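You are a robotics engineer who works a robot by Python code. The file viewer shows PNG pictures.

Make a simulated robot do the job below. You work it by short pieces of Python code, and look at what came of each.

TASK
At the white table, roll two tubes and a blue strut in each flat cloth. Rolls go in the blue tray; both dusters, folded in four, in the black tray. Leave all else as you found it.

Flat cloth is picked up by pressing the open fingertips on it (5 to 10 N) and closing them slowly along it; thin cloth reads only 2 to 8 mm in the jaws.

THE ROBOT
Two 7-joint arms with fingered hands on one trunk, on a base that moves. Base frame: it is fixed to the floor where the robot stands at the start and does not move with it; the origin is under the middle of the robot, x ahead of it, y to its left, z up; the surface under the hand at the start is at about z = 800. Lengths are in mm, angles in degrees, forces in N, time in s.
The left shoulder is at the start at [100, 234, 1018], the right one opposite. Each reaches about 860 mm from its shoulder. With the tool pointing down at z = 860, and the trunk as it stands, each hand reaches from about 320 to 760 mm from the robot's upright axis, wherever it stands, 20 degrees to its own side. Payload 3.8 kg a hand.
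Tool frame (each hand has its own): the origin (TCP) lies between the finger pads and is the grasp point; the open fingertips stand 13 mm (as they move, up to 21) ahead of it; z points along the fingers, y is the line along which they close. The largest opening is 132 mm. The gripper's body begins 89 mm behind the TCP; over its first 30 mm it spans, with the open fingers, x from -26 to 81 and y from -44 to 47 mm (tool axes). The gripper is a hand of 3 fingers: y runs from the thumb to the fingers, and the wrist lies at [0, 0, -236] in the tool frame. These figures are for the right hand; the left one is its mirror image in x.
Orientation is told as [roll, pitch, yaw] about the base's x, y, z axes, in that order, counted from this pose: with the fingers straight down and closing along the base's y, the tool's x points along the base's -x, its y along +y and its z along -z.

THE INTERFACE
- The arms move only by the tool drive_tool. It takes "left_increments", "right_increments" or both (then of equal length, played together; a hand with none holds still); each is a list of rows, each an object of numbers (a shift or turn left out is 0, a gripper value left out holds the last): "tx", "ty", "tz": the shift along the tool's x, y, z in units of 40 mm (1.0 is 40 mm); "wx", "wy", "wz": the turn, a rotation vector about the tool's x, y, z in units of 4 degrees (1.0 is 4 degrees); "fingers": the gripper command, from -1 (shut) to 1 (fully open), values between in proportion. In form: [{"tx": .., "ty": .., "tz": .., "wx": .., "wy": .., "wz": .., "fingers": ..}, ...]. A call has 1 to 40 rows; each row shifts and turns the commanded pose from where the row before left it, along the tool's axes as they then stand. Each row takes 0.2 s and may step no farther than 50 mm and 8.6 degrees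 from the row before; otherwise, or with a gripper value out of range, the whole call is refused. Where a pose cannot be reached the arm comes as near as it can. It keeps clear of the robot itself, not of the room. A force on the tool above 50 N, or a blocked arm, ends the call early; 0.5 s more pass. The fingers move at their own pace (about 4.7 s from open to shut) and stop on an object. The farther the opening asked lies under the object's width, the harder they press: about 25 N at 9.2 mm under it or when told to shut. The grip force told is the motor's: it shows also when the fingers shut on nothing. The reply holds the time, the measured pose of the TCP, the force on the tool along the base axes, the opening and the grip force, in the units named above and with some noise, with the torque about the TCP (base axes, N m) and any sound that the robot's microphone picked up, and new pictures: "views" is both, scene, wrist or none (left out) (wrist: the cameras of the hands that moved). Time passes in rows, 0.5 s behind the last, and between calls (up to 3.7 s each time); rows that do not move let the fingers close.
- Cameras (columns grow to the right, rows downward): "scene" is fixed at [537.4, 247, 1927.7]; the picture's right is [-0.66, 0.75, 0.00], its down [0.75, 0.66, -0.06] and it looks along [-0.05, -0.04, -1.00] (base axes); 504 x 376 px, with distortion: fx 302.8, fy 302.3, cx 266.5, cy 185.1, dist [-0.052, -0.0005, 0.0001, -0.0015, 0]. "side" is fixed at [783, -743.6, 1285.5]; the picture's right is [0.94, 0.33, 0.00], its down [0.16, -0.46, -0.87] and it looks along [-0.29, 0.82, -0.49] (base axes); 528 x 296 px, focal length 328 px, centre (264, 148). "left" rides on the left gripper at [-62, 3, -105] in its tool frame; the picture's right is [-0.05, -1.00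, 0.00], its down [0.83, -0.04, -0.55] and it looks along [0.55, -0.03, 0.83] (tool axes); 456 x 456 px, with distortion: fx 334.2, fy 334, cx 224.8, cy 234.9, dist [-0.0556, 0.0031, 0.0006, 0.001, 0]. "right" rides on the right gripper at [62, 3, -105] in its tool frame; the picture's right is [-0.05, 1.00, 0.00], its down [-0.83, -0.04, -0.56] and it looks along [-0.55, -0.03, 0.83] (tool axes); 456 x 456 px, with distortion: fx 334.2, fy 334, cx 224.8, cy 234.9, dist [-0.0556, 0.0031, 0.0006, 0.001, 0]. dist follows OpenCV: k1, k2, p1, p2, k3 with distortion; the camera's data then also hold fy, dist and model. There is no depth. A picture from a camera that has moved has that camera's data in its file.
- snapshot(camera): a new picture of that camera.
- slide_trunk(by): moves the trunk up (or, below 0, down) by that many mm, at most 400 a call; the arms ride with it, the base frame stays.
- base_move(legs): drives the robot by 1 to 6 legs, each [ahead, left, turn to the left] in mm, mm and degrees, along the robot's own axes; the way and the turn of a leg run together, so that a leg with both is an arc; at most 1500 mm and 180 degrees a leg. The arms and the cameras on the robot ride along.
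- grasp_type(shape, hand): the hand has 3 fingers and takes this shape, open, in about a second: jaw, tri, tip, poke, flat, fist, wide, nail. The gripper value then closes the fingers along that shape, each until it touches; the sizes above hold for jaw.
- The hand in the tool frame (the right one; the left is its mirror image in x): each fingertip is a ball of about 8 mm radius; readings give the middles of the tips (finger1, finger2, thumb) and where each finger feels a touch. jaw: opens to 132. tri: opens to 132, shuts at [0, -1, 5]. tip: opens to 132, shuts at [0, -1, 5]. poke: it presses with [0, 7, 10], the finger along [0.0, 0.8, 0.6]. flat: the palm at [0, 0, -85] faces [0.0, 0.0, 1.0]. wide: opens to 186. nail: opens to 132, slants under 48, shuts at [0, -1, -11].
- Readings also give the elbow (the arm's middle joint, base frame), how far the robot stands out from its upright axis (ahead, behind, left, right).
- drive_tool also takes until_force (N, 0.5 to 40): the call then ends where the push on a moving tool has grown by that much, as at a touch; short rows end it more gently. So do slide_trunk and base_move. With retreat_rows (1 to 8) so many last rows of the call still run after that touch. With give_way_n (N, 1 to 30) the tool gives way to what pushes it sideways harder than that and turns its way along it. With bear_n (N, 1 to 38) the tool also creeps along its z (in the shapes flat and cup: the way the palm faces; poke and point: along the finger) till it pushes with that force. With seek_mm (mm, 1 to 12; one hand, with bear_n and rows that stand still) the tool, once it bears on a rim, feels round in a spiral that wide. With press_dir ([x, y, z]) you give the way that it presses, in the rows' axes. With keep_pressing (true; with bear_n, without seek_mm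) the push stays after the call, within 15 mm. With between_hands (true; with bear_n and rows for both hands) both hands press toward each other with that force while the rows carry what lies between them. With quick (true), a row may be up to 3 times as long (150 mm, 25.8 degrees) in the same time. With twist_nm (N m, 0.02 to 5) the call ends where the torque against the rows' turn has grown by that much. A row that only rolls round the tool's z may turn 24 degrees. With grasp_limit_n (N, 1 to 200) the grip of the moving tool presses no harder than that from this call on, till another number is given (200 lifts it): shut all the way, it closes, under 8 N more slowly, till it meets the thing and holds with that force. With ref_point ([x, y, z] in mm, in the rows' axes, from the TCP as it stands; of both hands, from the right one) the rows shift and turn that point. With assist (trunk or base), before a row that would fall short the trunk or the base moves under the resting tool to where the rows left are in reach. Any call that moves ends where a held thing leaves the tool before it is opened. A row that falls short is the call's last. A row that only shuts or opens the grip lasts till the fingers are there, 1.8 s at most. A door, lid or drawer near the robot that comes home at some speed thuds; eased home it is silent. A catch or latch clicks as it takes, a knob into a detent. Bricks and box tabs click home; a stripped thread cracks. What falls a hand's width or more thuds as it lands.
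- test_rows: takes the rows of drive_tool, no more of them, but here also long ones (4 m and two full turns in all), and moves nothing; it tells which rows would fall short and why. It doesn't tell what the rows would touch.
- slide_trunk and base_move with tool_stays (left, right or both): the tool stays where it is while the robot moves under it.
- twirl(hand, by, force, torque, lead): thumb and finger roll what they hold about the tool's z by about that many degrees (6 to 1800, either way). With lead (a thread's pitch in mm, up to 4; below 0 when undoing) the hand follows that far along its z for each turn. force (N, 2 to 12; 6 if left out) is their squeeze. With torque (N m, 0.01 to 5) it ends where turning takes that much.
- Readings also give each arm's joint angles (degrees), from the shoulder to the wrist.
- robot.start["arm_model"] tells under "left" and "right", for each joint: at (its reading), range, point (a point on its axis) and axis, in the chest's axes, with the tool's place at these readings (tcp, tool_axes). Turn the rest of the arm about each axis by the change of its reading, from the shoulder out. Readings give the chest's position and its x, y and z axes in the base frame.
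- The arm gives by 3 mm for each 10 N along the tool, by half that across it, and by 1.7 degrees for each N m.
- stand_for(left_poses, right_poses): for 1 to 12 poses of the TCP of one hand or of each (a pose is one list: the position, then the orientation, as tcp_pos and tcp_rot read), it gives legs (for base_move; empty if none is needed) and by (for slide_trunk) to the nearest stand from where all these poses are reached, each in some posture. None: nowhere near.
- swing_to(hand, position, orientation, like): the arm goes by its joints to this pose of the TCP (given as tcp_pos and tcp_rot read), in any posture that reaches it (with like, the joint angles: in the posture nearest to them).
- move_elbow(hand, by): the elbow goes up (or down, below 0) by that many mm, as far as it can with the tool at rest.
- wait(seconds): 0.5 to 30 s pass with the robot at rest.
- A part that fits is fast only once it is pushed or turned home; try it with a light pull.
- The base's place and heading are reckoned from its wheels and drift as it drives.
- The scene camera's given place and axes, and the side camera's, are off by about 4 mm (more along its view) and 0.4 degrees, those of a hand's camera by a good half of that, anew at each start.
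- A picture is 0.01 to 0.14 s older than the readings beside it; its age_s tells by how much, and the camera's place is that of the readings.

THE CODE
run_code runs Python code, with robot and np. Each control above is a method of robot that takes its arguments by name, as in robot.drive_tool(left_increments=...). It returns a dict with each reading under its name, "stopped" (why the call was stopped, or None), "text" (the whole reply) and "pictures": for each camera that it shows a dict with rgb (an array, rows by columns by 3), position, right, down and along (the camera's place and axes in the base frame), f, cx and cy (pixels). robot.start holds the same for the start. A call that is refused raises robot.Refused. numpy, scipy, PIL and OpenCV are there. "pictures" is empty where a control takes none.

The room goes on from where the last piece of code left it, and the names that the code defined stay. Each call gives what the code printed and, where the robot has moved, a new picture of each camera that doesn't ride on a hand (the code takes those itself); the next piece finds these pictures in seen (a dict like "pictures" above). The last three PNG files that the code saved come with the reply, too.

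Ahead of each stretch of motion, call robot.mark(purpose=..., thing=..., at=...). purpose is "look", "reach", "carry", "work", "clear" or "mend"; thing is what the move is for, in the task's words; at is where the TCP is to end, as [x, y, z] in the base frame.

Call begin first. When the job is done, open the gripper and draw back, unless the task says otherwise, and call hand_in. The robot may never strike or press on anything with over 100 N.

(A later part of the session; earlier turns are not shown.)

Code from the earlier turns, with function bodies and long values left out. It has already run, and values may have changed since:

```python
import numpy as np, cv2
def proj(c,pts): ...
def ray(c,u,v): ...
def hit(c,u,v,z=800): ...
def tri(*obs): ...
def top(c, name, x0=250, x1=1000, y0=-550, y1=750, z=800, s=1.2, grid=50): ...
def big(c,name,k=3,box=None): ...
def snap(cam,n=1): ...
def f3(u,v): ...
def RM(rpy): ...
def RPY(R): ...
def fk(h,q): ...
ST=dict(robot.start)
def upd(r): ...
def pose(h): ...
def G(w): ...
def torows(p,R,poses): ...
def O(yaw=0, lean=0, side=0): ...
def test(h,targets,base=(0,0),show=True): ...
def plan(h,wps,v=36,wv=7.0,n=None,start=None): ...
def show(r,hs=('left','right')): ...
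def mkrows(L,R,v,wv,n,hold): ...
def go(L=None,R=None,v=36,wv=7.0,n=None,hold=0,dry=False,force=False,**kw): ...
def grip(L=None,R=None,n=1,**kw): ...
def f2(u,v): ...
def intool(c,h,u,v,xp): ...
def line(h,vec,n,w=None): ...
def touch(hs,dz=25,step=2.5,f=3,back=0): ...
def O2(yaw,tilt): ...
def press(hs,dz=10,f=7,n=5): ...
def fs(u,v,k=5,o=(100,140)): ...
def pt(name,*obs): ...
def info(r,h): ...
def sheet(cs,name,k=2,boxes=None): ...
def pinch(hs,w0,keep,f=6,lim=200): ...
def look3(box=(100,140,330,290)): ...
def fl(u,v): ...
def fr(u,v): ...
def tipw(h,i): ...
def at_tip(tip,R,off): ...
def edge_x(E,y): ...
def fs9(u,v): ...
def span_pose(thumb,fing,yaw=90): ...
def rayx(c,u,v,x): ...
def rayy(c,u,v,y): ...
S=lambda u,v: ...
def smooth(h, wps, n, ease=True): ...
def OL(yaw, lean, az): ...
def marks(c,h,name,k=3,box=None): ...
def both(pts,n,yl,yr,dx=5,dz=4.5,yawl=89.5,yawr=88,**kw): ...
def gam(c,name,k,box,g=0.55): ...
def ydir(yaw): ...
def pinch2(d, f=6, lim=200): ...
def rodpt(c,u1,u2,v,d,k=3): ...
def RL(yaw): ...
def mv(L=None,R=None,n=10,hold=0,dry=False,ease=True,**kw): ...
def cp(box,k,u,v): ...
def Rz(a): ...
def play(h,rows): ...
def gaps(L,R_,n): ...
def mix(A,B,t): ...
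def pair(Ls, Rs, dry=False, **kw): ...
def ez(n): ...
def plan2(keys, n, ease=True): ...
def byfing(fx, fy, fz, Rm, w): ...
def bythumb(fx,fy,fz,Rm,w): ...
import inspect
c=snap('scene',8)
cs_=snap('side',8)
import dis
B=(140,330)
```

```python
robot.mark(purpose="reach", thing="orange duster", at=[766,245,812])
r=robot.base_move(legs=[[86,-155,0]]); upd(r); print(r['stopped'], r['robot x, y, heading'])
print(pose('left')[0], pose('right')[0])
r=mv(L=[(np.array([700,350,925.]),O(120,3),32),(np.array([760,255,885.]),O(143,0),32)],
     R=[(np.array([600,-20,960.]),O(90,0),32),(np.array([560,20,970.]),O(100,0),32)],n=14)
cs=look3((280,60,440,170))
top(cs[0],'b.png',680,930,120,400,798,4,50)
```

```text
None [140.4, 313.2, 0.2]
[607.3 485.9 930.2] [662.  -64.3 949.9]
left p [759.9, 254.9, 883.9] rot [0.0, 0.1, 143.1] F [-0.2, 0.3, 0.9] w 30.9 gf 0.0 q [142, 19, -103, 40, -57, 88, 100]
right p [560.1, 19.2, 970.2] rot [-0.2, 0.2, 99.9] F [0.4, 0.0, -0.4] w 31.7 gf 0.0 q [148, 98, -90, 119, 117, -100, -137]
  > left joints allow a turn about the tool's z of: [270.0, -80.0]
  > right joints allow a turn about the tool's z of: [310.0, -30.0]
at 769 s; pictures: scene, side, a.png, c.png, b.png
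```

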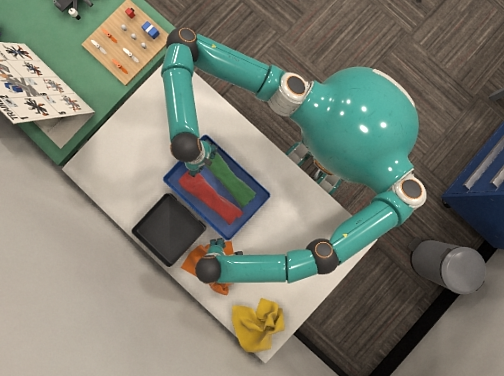

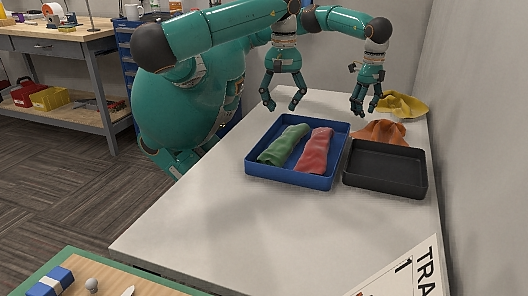

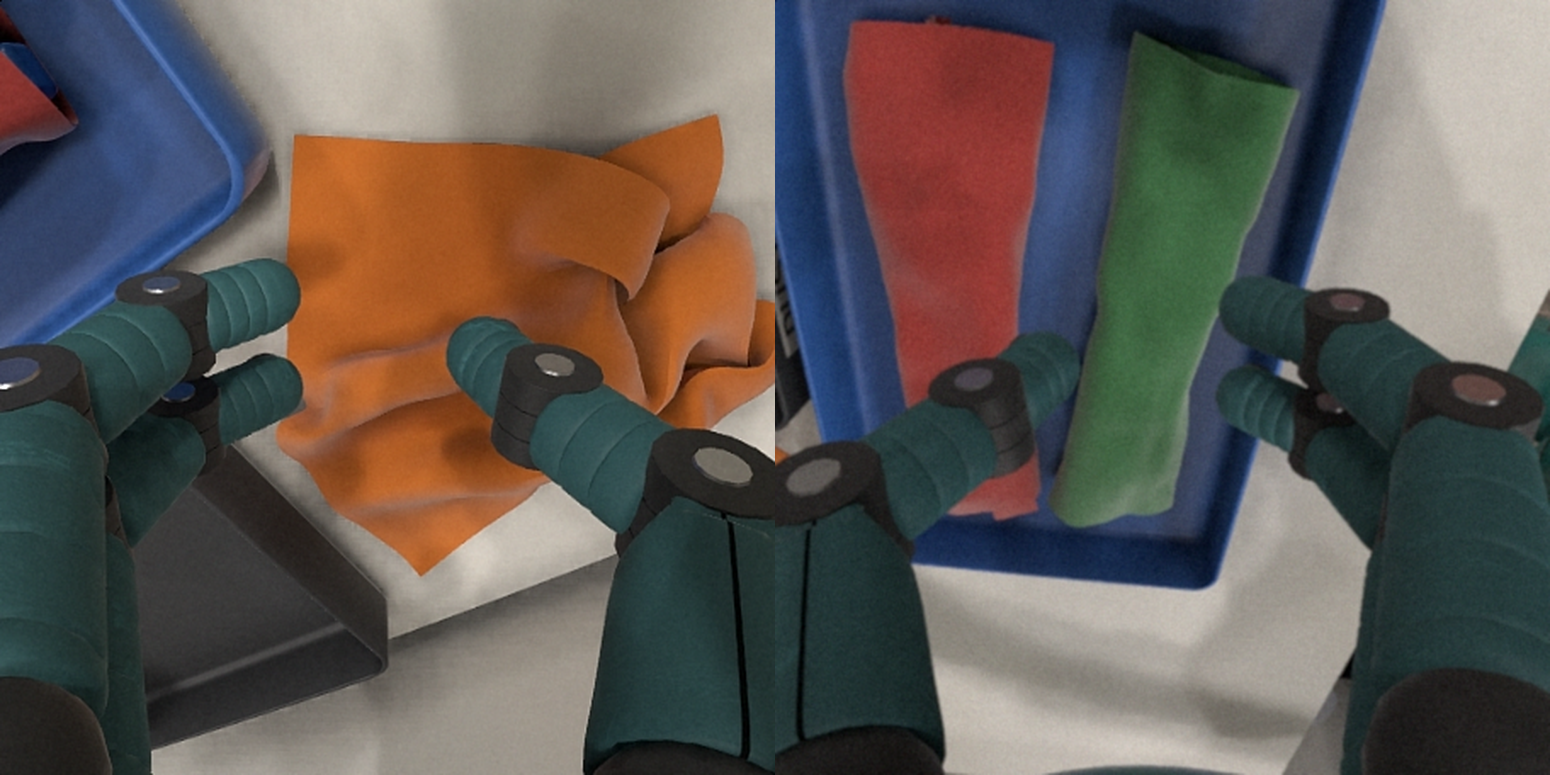

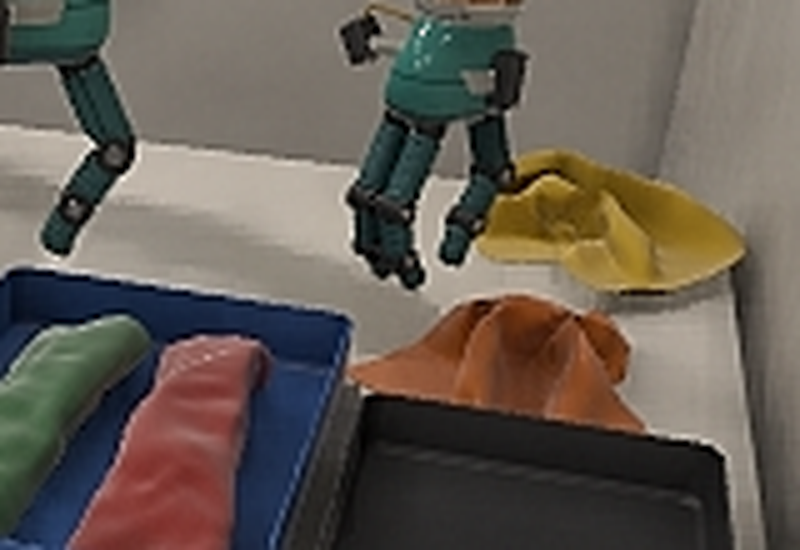

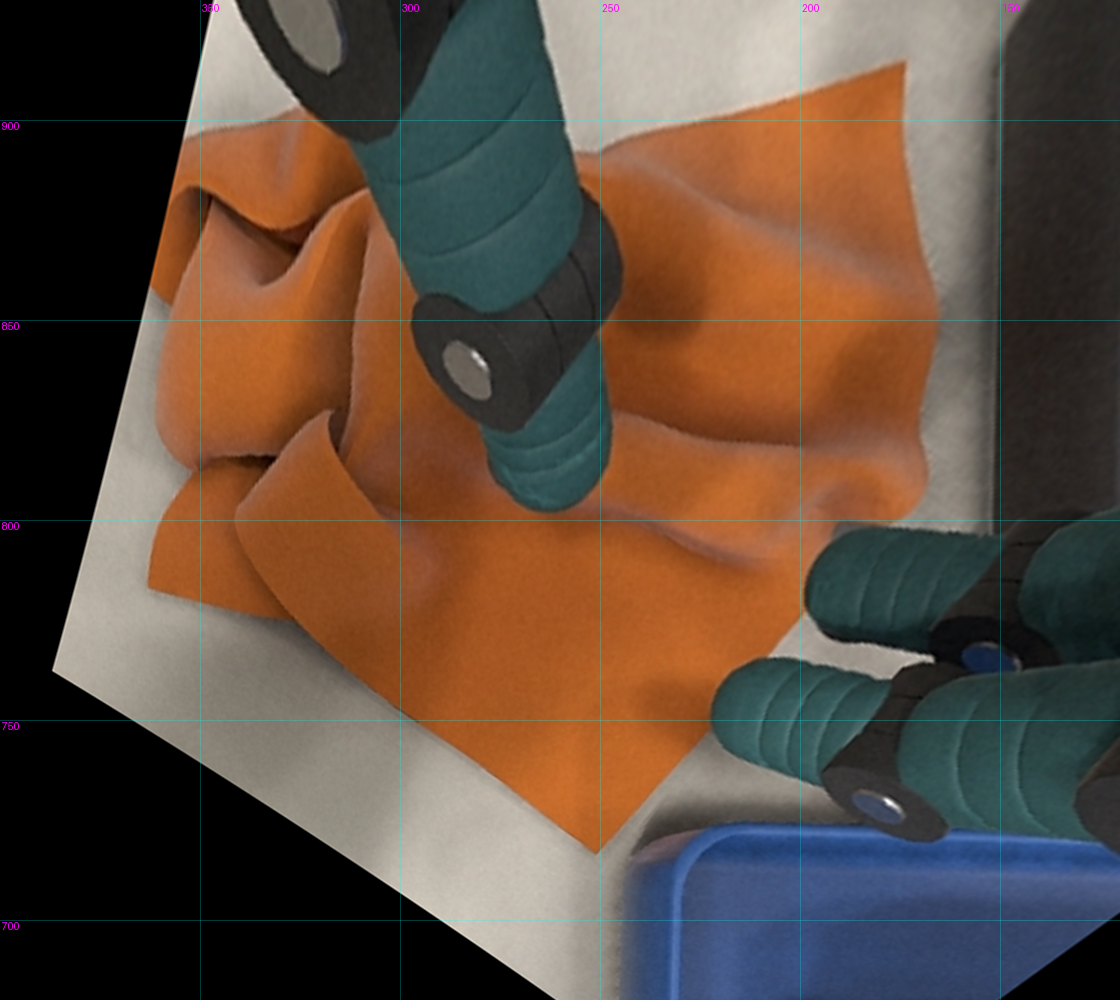

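```python
tg=np.array([768.5,241.5,818.])
print(test('left',[(tg,O(142,0)),(tg-np.array([0,0,10.]),O(142,0))],base=(140.4,313.2)))
r=mv(L=[(np.array([769,242,858.]),O(142,0)),(tg,O(142,0))],n=8,until_force=4)
cs=look3((300,70,440,170))
```

```text
every row is in reach
left p [767.9, 241.8, 818.6] rot [0.0, 0.1, 142.1] F [-0.1, 0.2, 1.0] w 30.9 gf 0.2 q [135, 14, -104, 35, -60, 83, 98]
  > left joints allow a turn about the tool's z of: [270.0, -80.0]
at 772 s; pictures: scene, side, a.png, c.png
```

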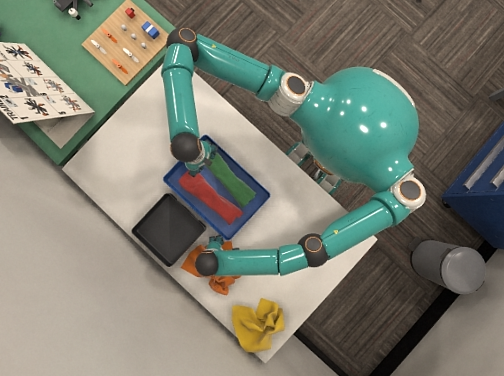

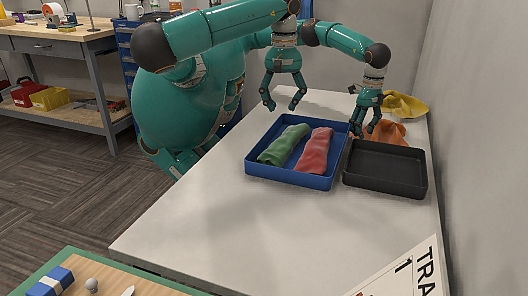

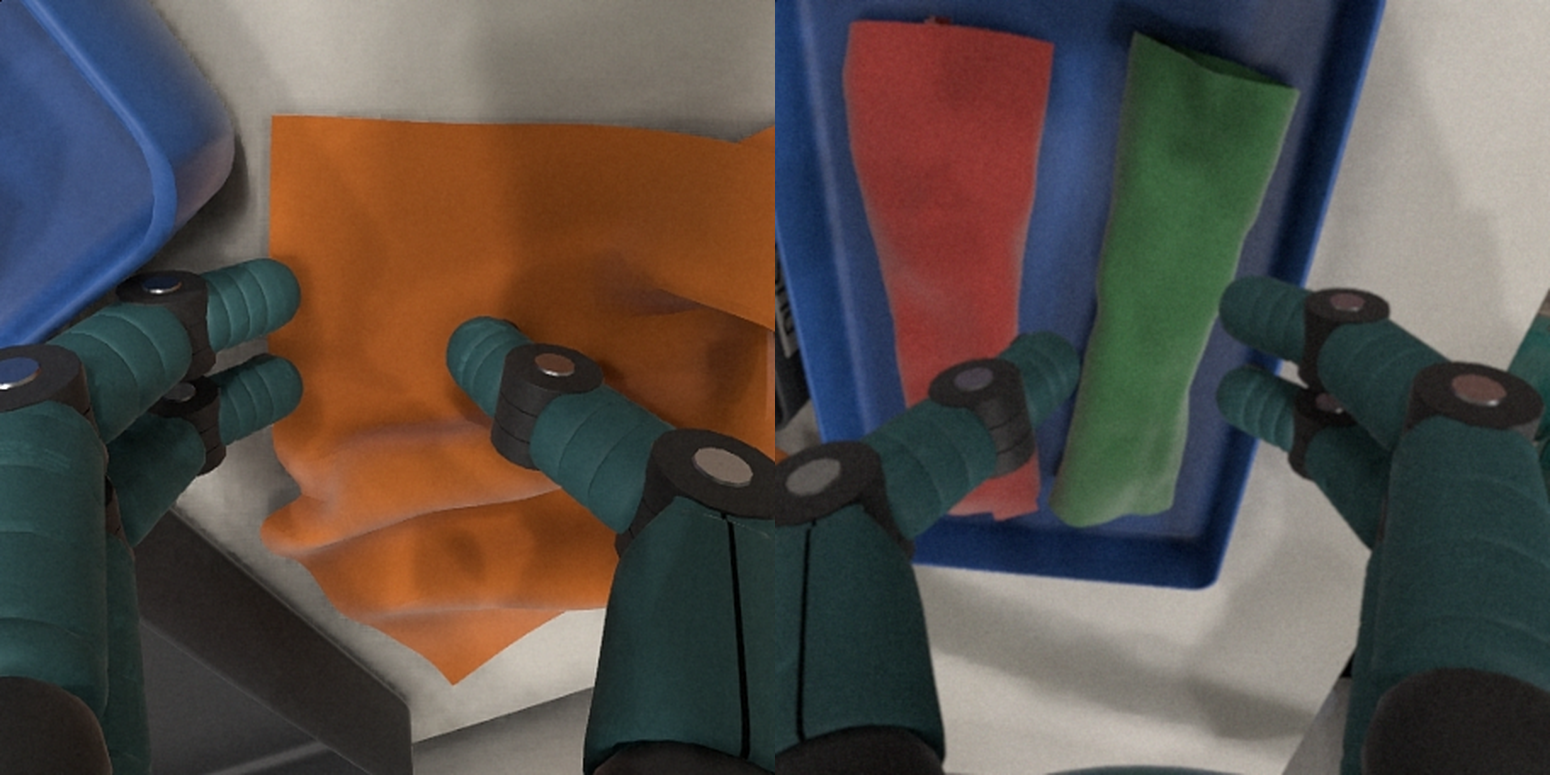

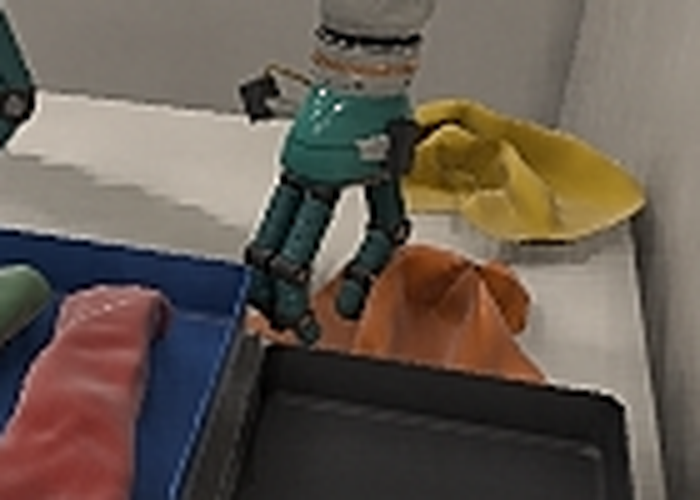

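```python
p,Rm=pose('left')
r=mv(L=[(p+np.array([2.6,2.6,-4.]),O(142,0))],n=2)
r=press(['left'],dz=5,f=6,n=3)
print(ST['left_tcp_pos'],ST.get('left_touch'))
r=pinch(['left'],32,0)
print(ST['left_fingertips'],ST['left_width'])
cs=look3((300,70,440,170))
```

```text
left p [771.0, 244.6, 815.1] rot [0.0, -0.4, 142.1] F [-0.3, -0.1, 1.2] w 30.9 gf 0.0 q [135, 13, -104, 32, -60, 84, 96]
  > left joints allow a turn about the tool's z of: [270.0, -80.0]
left p [770.8, 244.4, 811.3] rot [0.0, -0.3, 142.1] F [0.1, -0.3, 5.1] w 31.5 gf 0.0 q [134, 13, -104, 32, -60, 84, 96]
  > left joints allow a turn about the tool's z of: [270.0, -80.0]
None
[770.8, 244.4, 811.3] [None, None, [-3.8, -24.3, 10.3]]
left p [770.8, 244.1, 811.4] rot [-0.1, -0.3, 142.1] F [-0.4, 0.0, 6.6] w 0.0 gf 25.1 q [134, 13, -104, 32, -60, 84, 96]
  > left joints allow a turn about the tool's z of: [270.0, -80.0]
   tips [[-11.9, 4.2, 5.1], [12.2, 4.1, 4.7], [-0.7, -7.1, 3.3]] touch None t 778.6
[[-11.9, 4.2, 5.1], [12.2, 4.1, 4.7], [-0.7, -7.1, 3.3]] 0.0
at 779 s; pictures: scene, side, a.png, c.png
```

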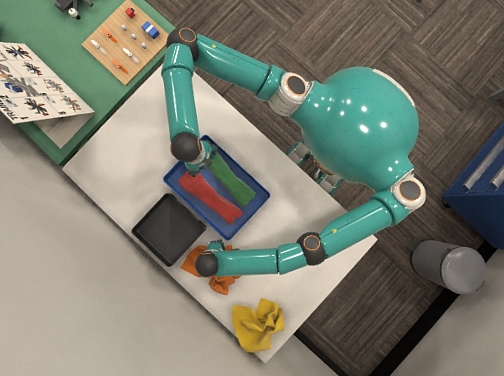

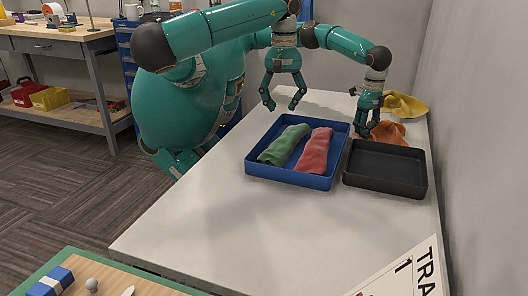

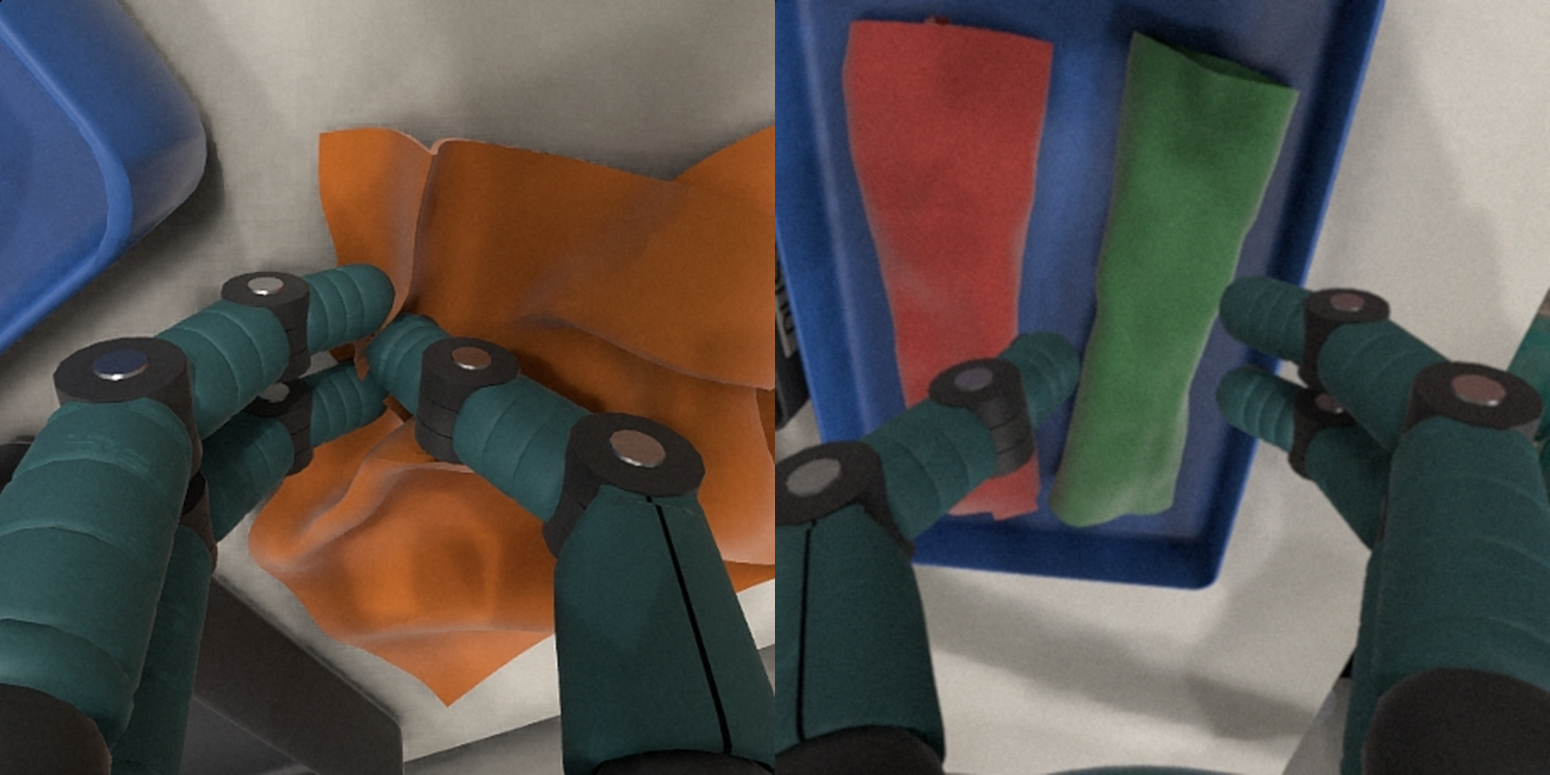

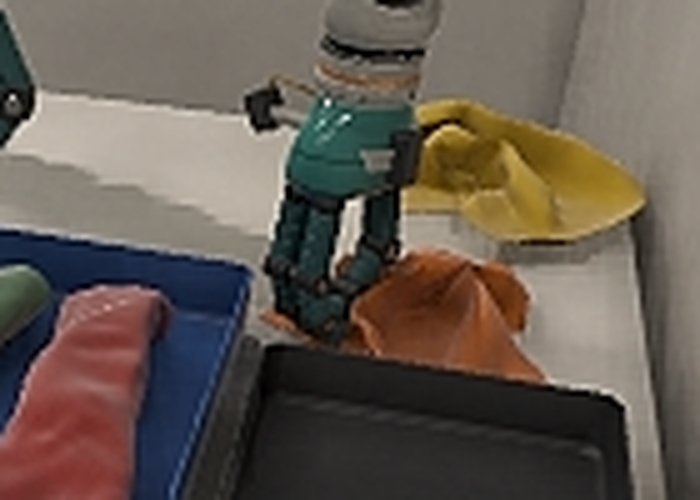

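```python
robot.mark(purpose="work", thing="orange duster", at=[545,555,880])
r=mv(L=[(np.array([766,254,860.]),O(142,0)),(np.array([722,345,885.]),O(136,0)),(np.array([640,470,885.]),O(126,0)),(np.array([545,555,880.]),O(118,0))],n=24)
cs=look3((260,40,440,170))
c=snap('scene',3)
top(c,'b.png',400,1000,150,700,805,2,50)
```

```text
left p [546.4, 556.3, 876.3] rot [0.1, -0.2, 117.7] F [-0.2, 0.0, 0.9] w 0.0 gf 24.9 q [149, 91, -105, 130, -70, 82, 91]
  > left joints allow a turn about the tool's z of: [260.0, -80.0]
at 784 s; pictures: scene, side, a.png, c.png, b.png
```

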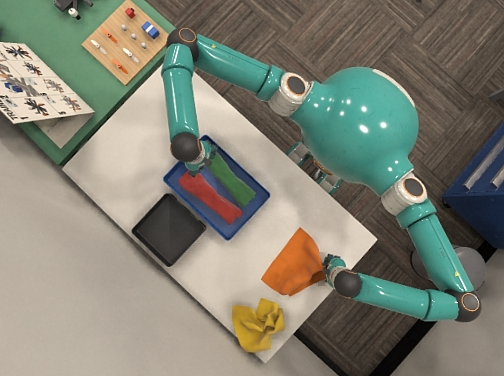

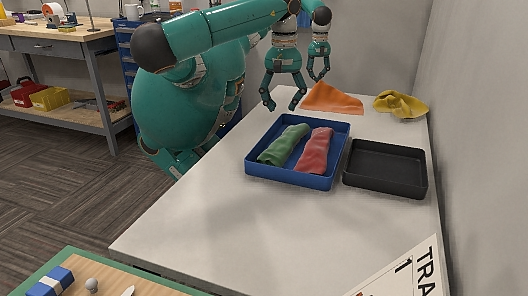

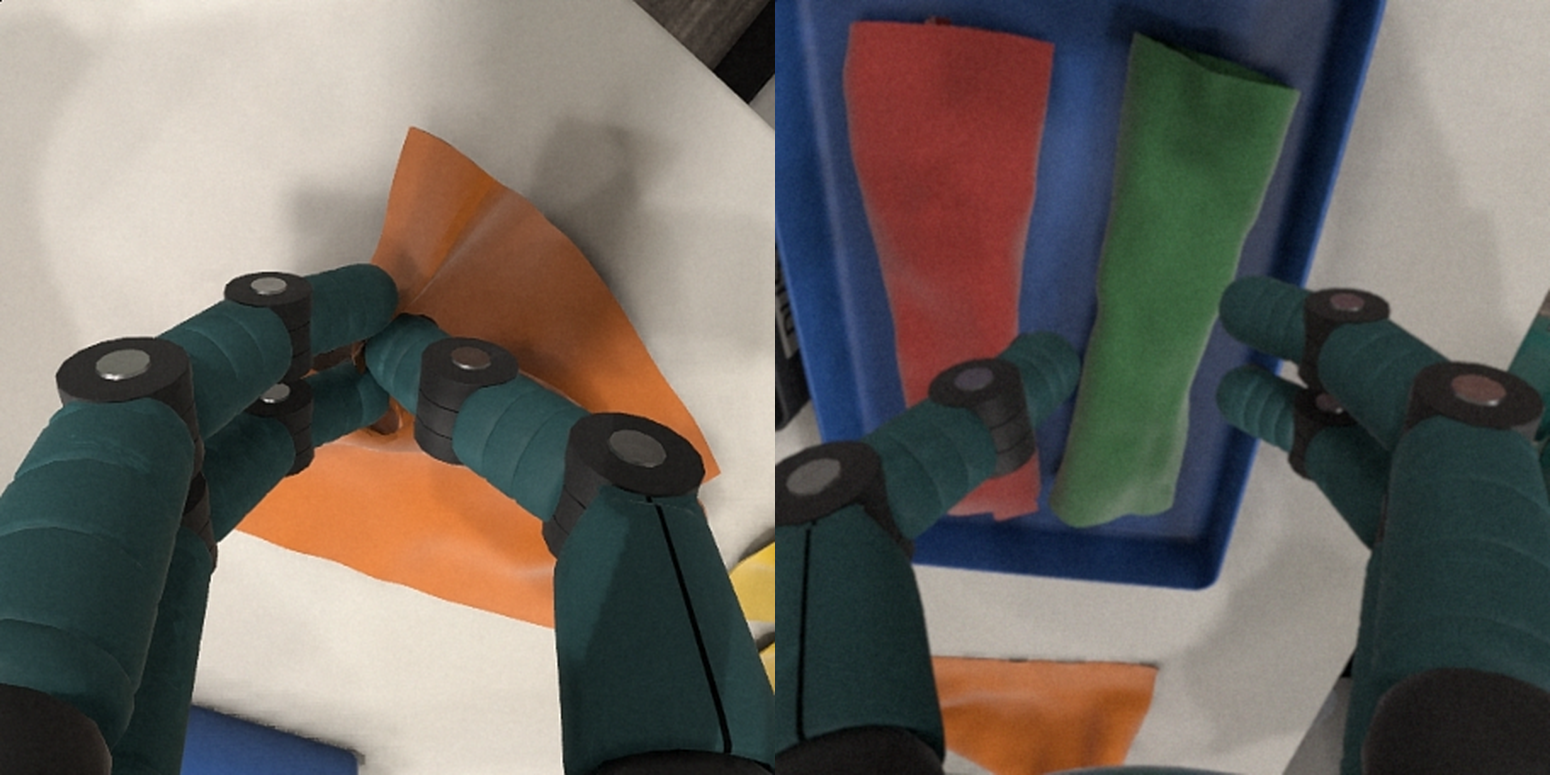

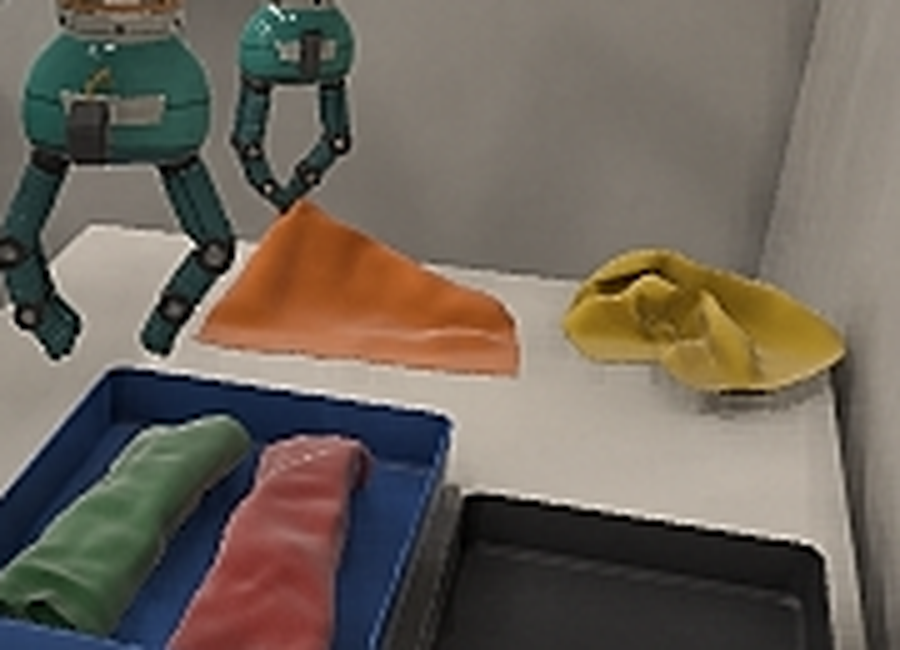

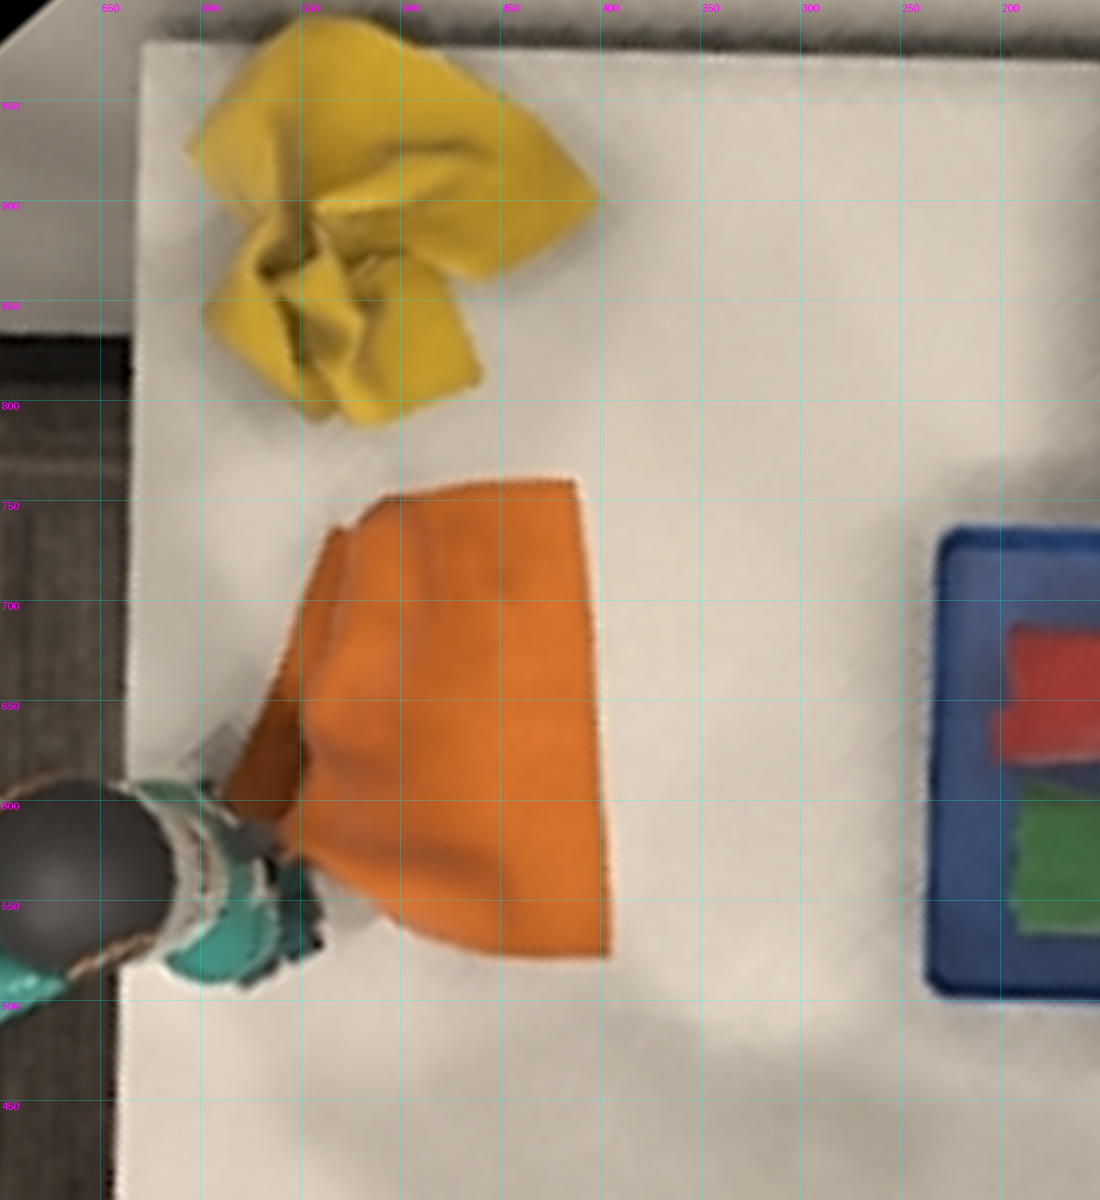

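```python
robot.mark(purpose="reach", thing="orange duster", at=[543,436,817])
r=mv(L=[(np.array([546,572,868.]),O(106,0,-3)),(np.array([546,586,860.]),O(96,0,-5))],
     R=[(np.array([548,300,940.]),O(94,0),32),(np.array([543,430,868.]),O(91,0),32)],n=16)
cs=look3((260,40,440,170))
top(cs[1],'b.png',470,800,360,640,804,3.5,50)
```

```text
left p [546.0, 586.4, 860.5] rot [0.5, 5.4, 96.1] F [-0.4, 0.1, 0.8] w 0.0 gf 25.1 q [144, 100, -105, 129, -71, 78, 60]
right p [541.7, 430.8, 868.4] rot [0.4, 0.1, 91.0] F [0.2, 0.0, -0.5] w 31.7 gf 0.0 q [147, 27, -92, 94, 116, -76, -88]
  > left joints allow a turn about the tool's z of: [230.0, -110.0]
  > right joints allow a turn about the tool's z of: [280.0, -90.0]
at 788 s; pictures: scene, side, a.png, c.png, b.png
```

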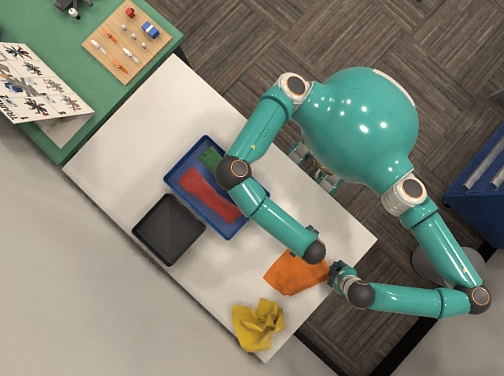

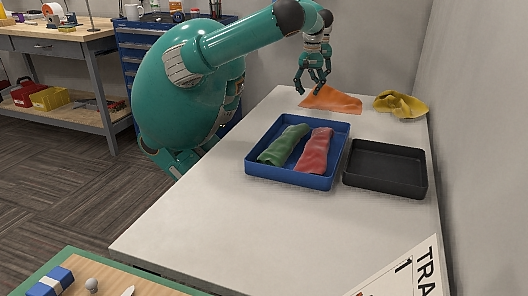

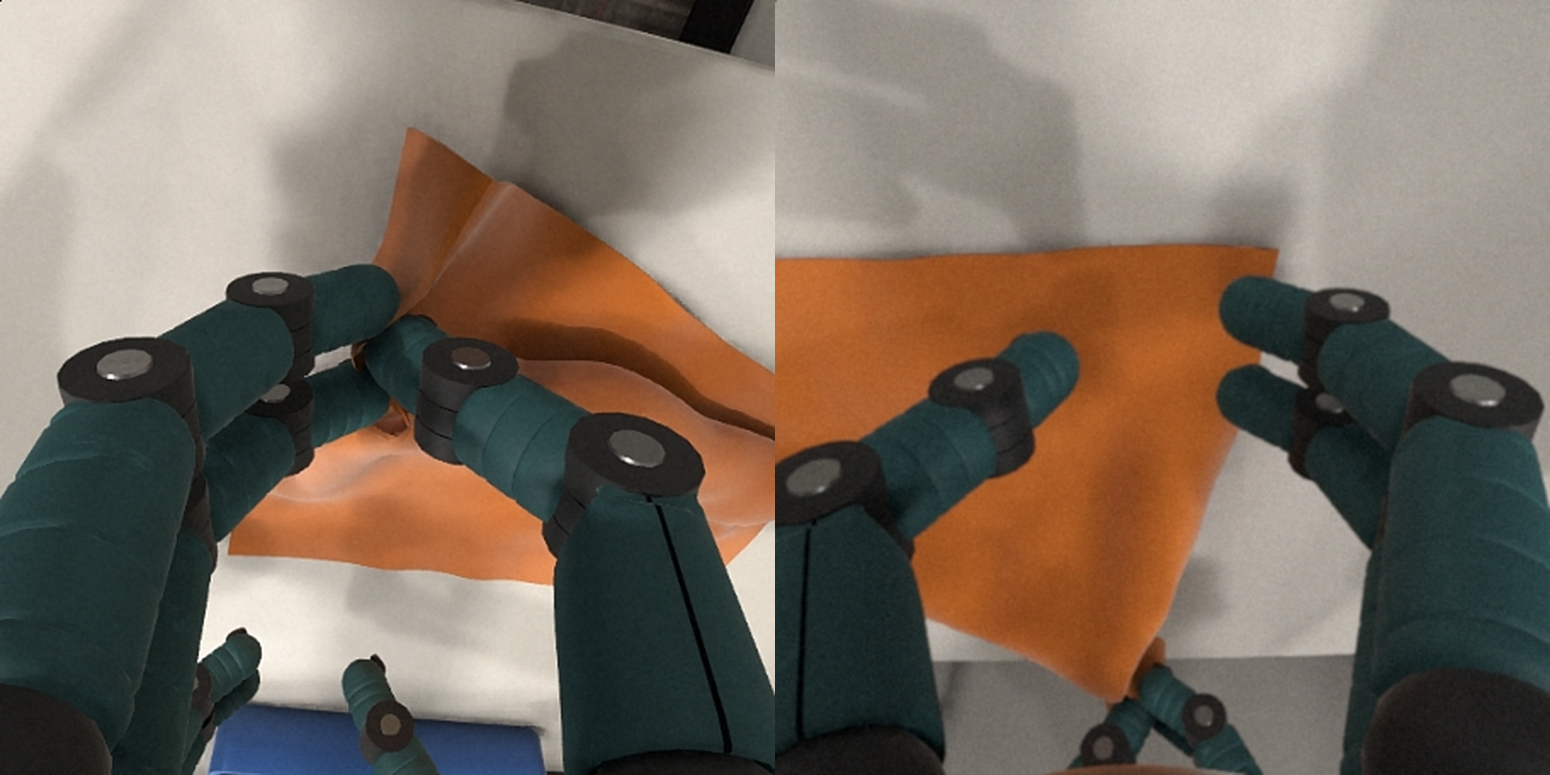

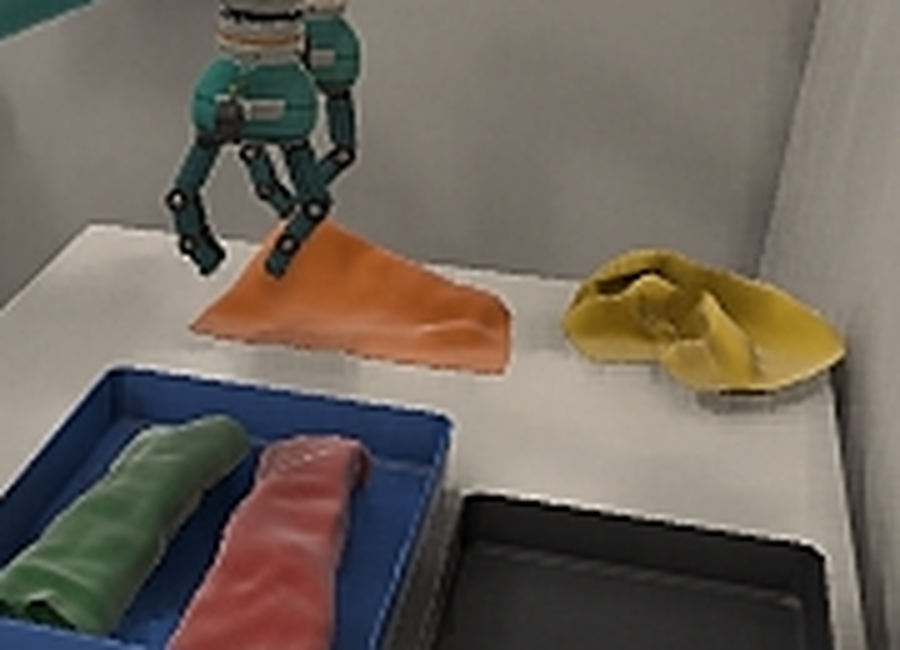

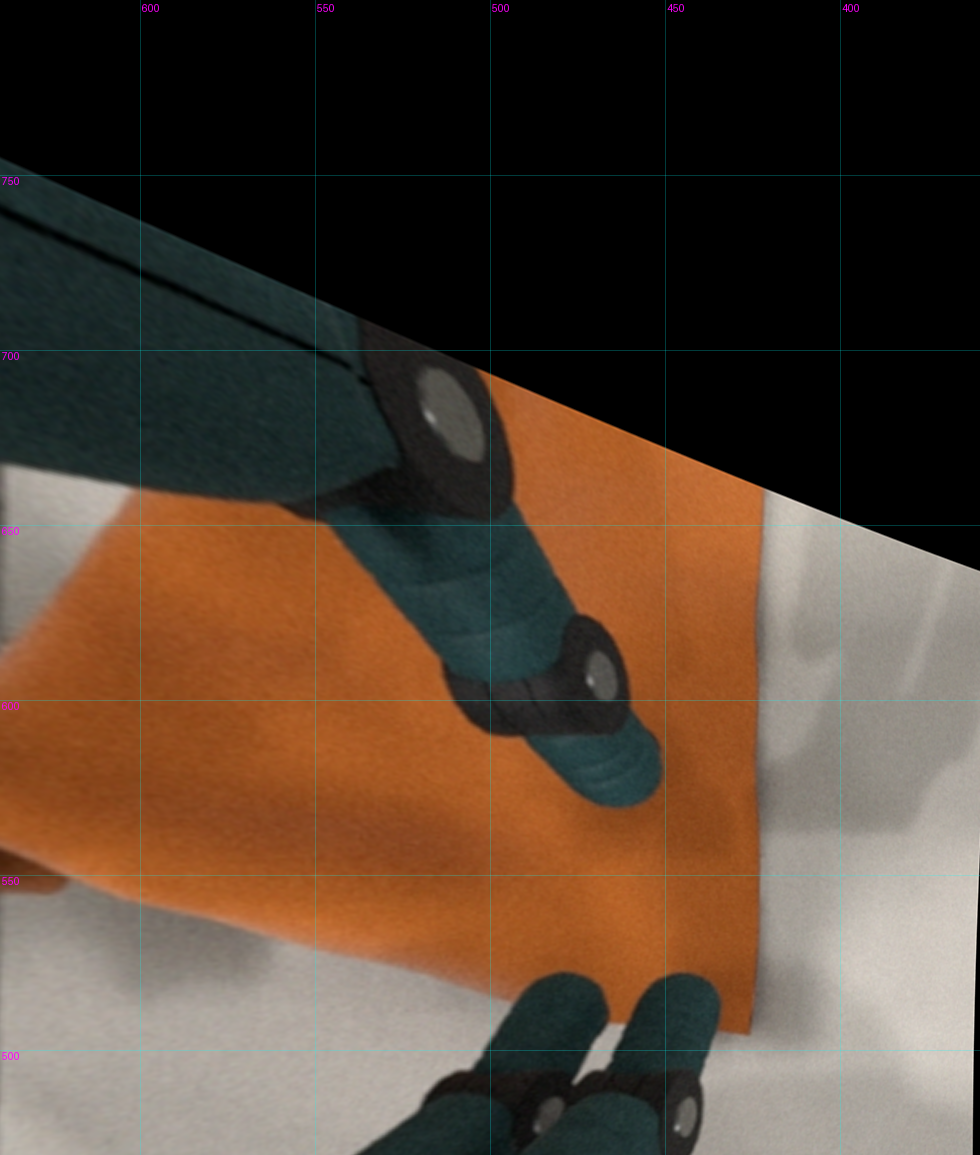

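```python
r=mv(L=[(np.array([544,588,842.]),O(92,0,-5))],
     R=[(np.array([536.5,453,822.]),O(85,0),32)],n=7)
cs=look3((260,40,440,170))
top(cs[1],'b.png',470,640,390,560,804,6,10)
print([tipw('right',i) for i in range(3)])
```

```text
left p [544.1, 587.5, 841.4] rot [0.0, 5.0, 91.9] F [-0.3, 0.0, 1.0] w 0.0 gf 25.7 q [142, 100, -106, 131, -74, 76, 57]
right p [536.6, 452.5, 822.0] rot [-0.3, -0.4, 85.4] F [0.4, 0.1, -0.5] w 31.7 gf 0.1 q [145, 22, -96, 92, 113, -71, -80]
  > left joints allow a turn about the tool's z of: [230.0, -110.0]
  > right joints allow a turn about the tool's z of: [270.0, -90.0]
[array([511.93162233, 443.49449255, 815.49830953]), array([513.37629193, 466.45063402, 815.85677657]), array([560.36838366, 450.91364438, 818.42684816])]
at 789 s; pictures: scene, side, a.png, c.png, b.png
```

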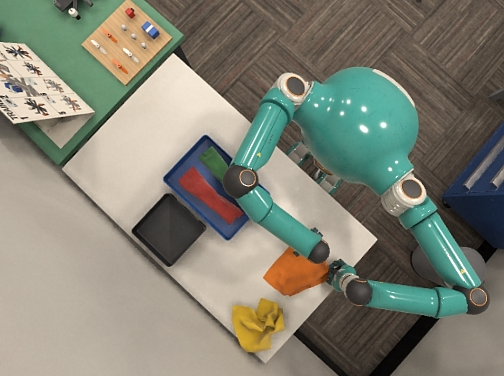

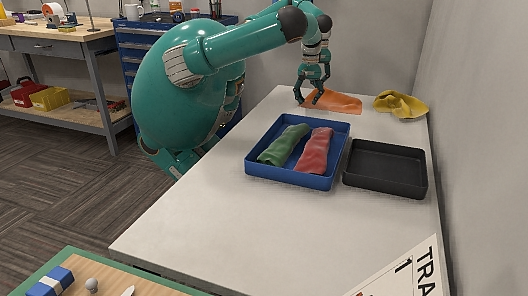

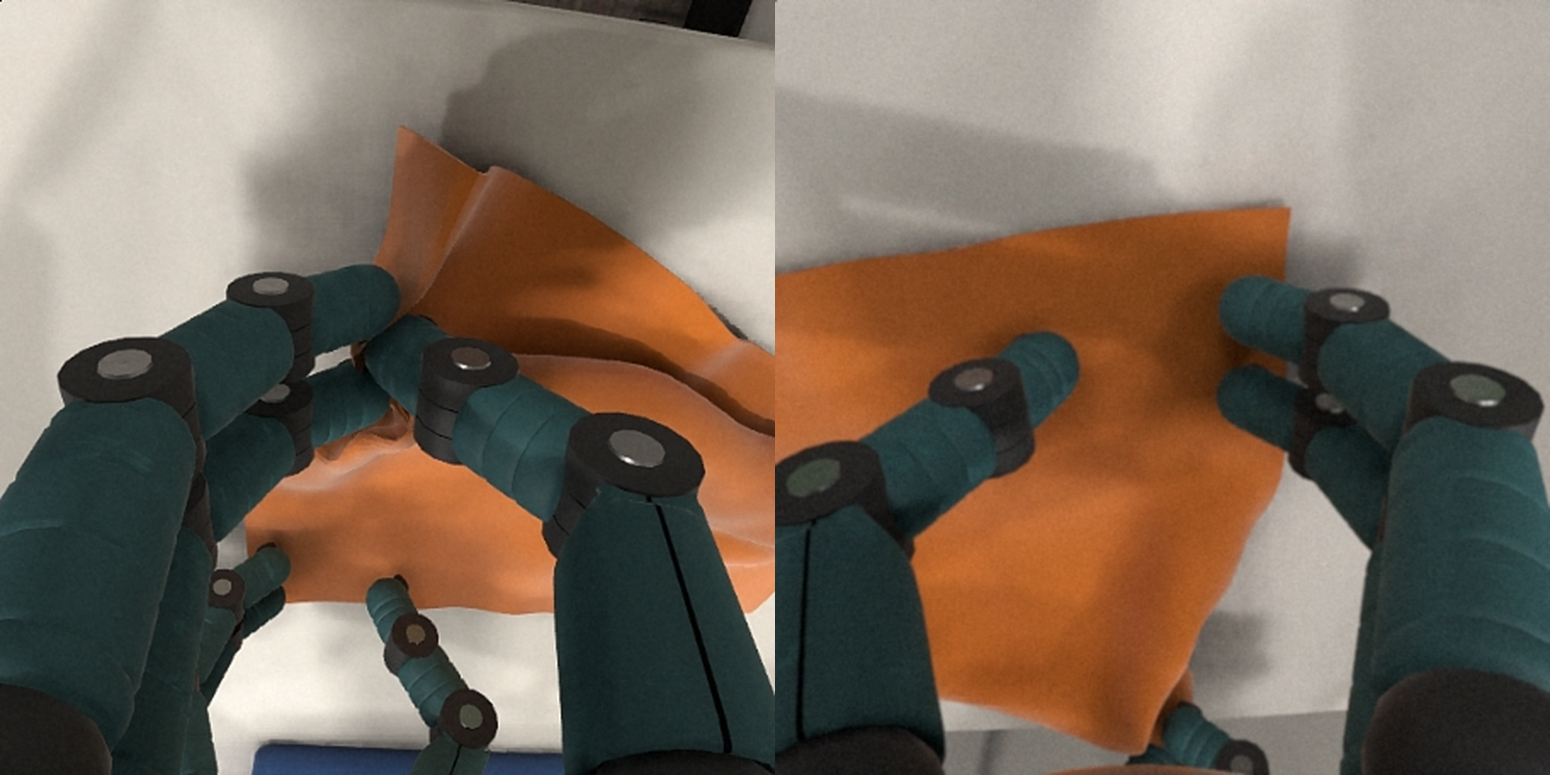

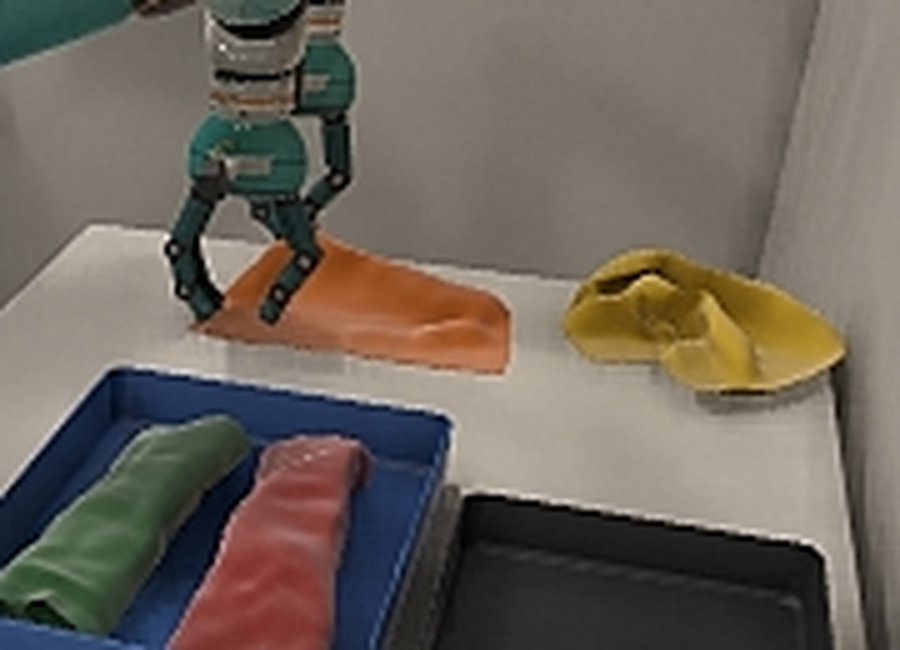

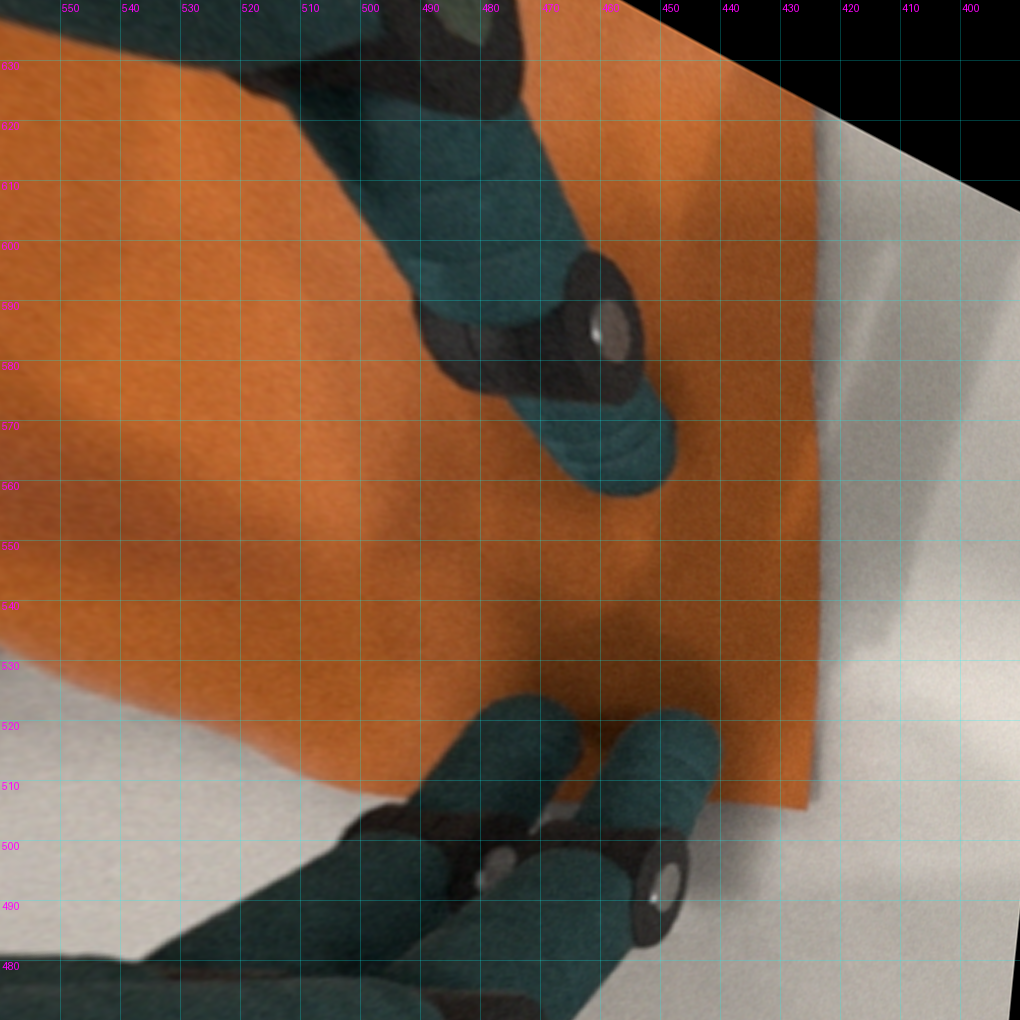

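```python
r=press(['right'],dz=7,f=6,n=4)
print(ST['right_tcp_pos'],ST.get('right_touch'))
r=pinch(['right'],32,0)
print(ST['right_fingertips'],ST['right_width'],ST['left_fingertips'])
cs=look3((260,40,440,170))
```

```text
right p [536.8, 453.1, 817.3] rot [-0.3, -0.5, 85.4] F [0.5, -1.0, 7.0] w 30.9 gf 0.1 q [144, 22, -96, 92, 112, -71, -80]
  > right joints allow a turn about the tool's z of: [270.0, -90.0]
None
[536.8, 453.1, 817.3] [None, None, [0.1, -25.8, 4.5]]
right p [536.5, 453.2, 815.4] rot [-0.2, -0.2, 85.0] F [-0.7, 0.4, 6.1] w 0.0 gf 24.7 q [144, 21, -96, 92, 112, -71, -80]
  > right joints allow a turn about the tool's z of: [270.0, -90.0]
   tips [[12.3, 0.8, 3.3], [-11.8, -3.0, 2.2], [-0.5, 1.0, 0.3]] touch None t 795.0
[[12.3, 0.8, 3.3], [-11.8, -3.0, 2.2], [-0.5, 1.0, 0.3]] 0.0 [[-11.6, 2.7, 4.2], [12.2, 4.1, 4.7], [-0.7, -7.1, 3.3]]
at 795 s; pictures: scene, side, a.png, c.png
```

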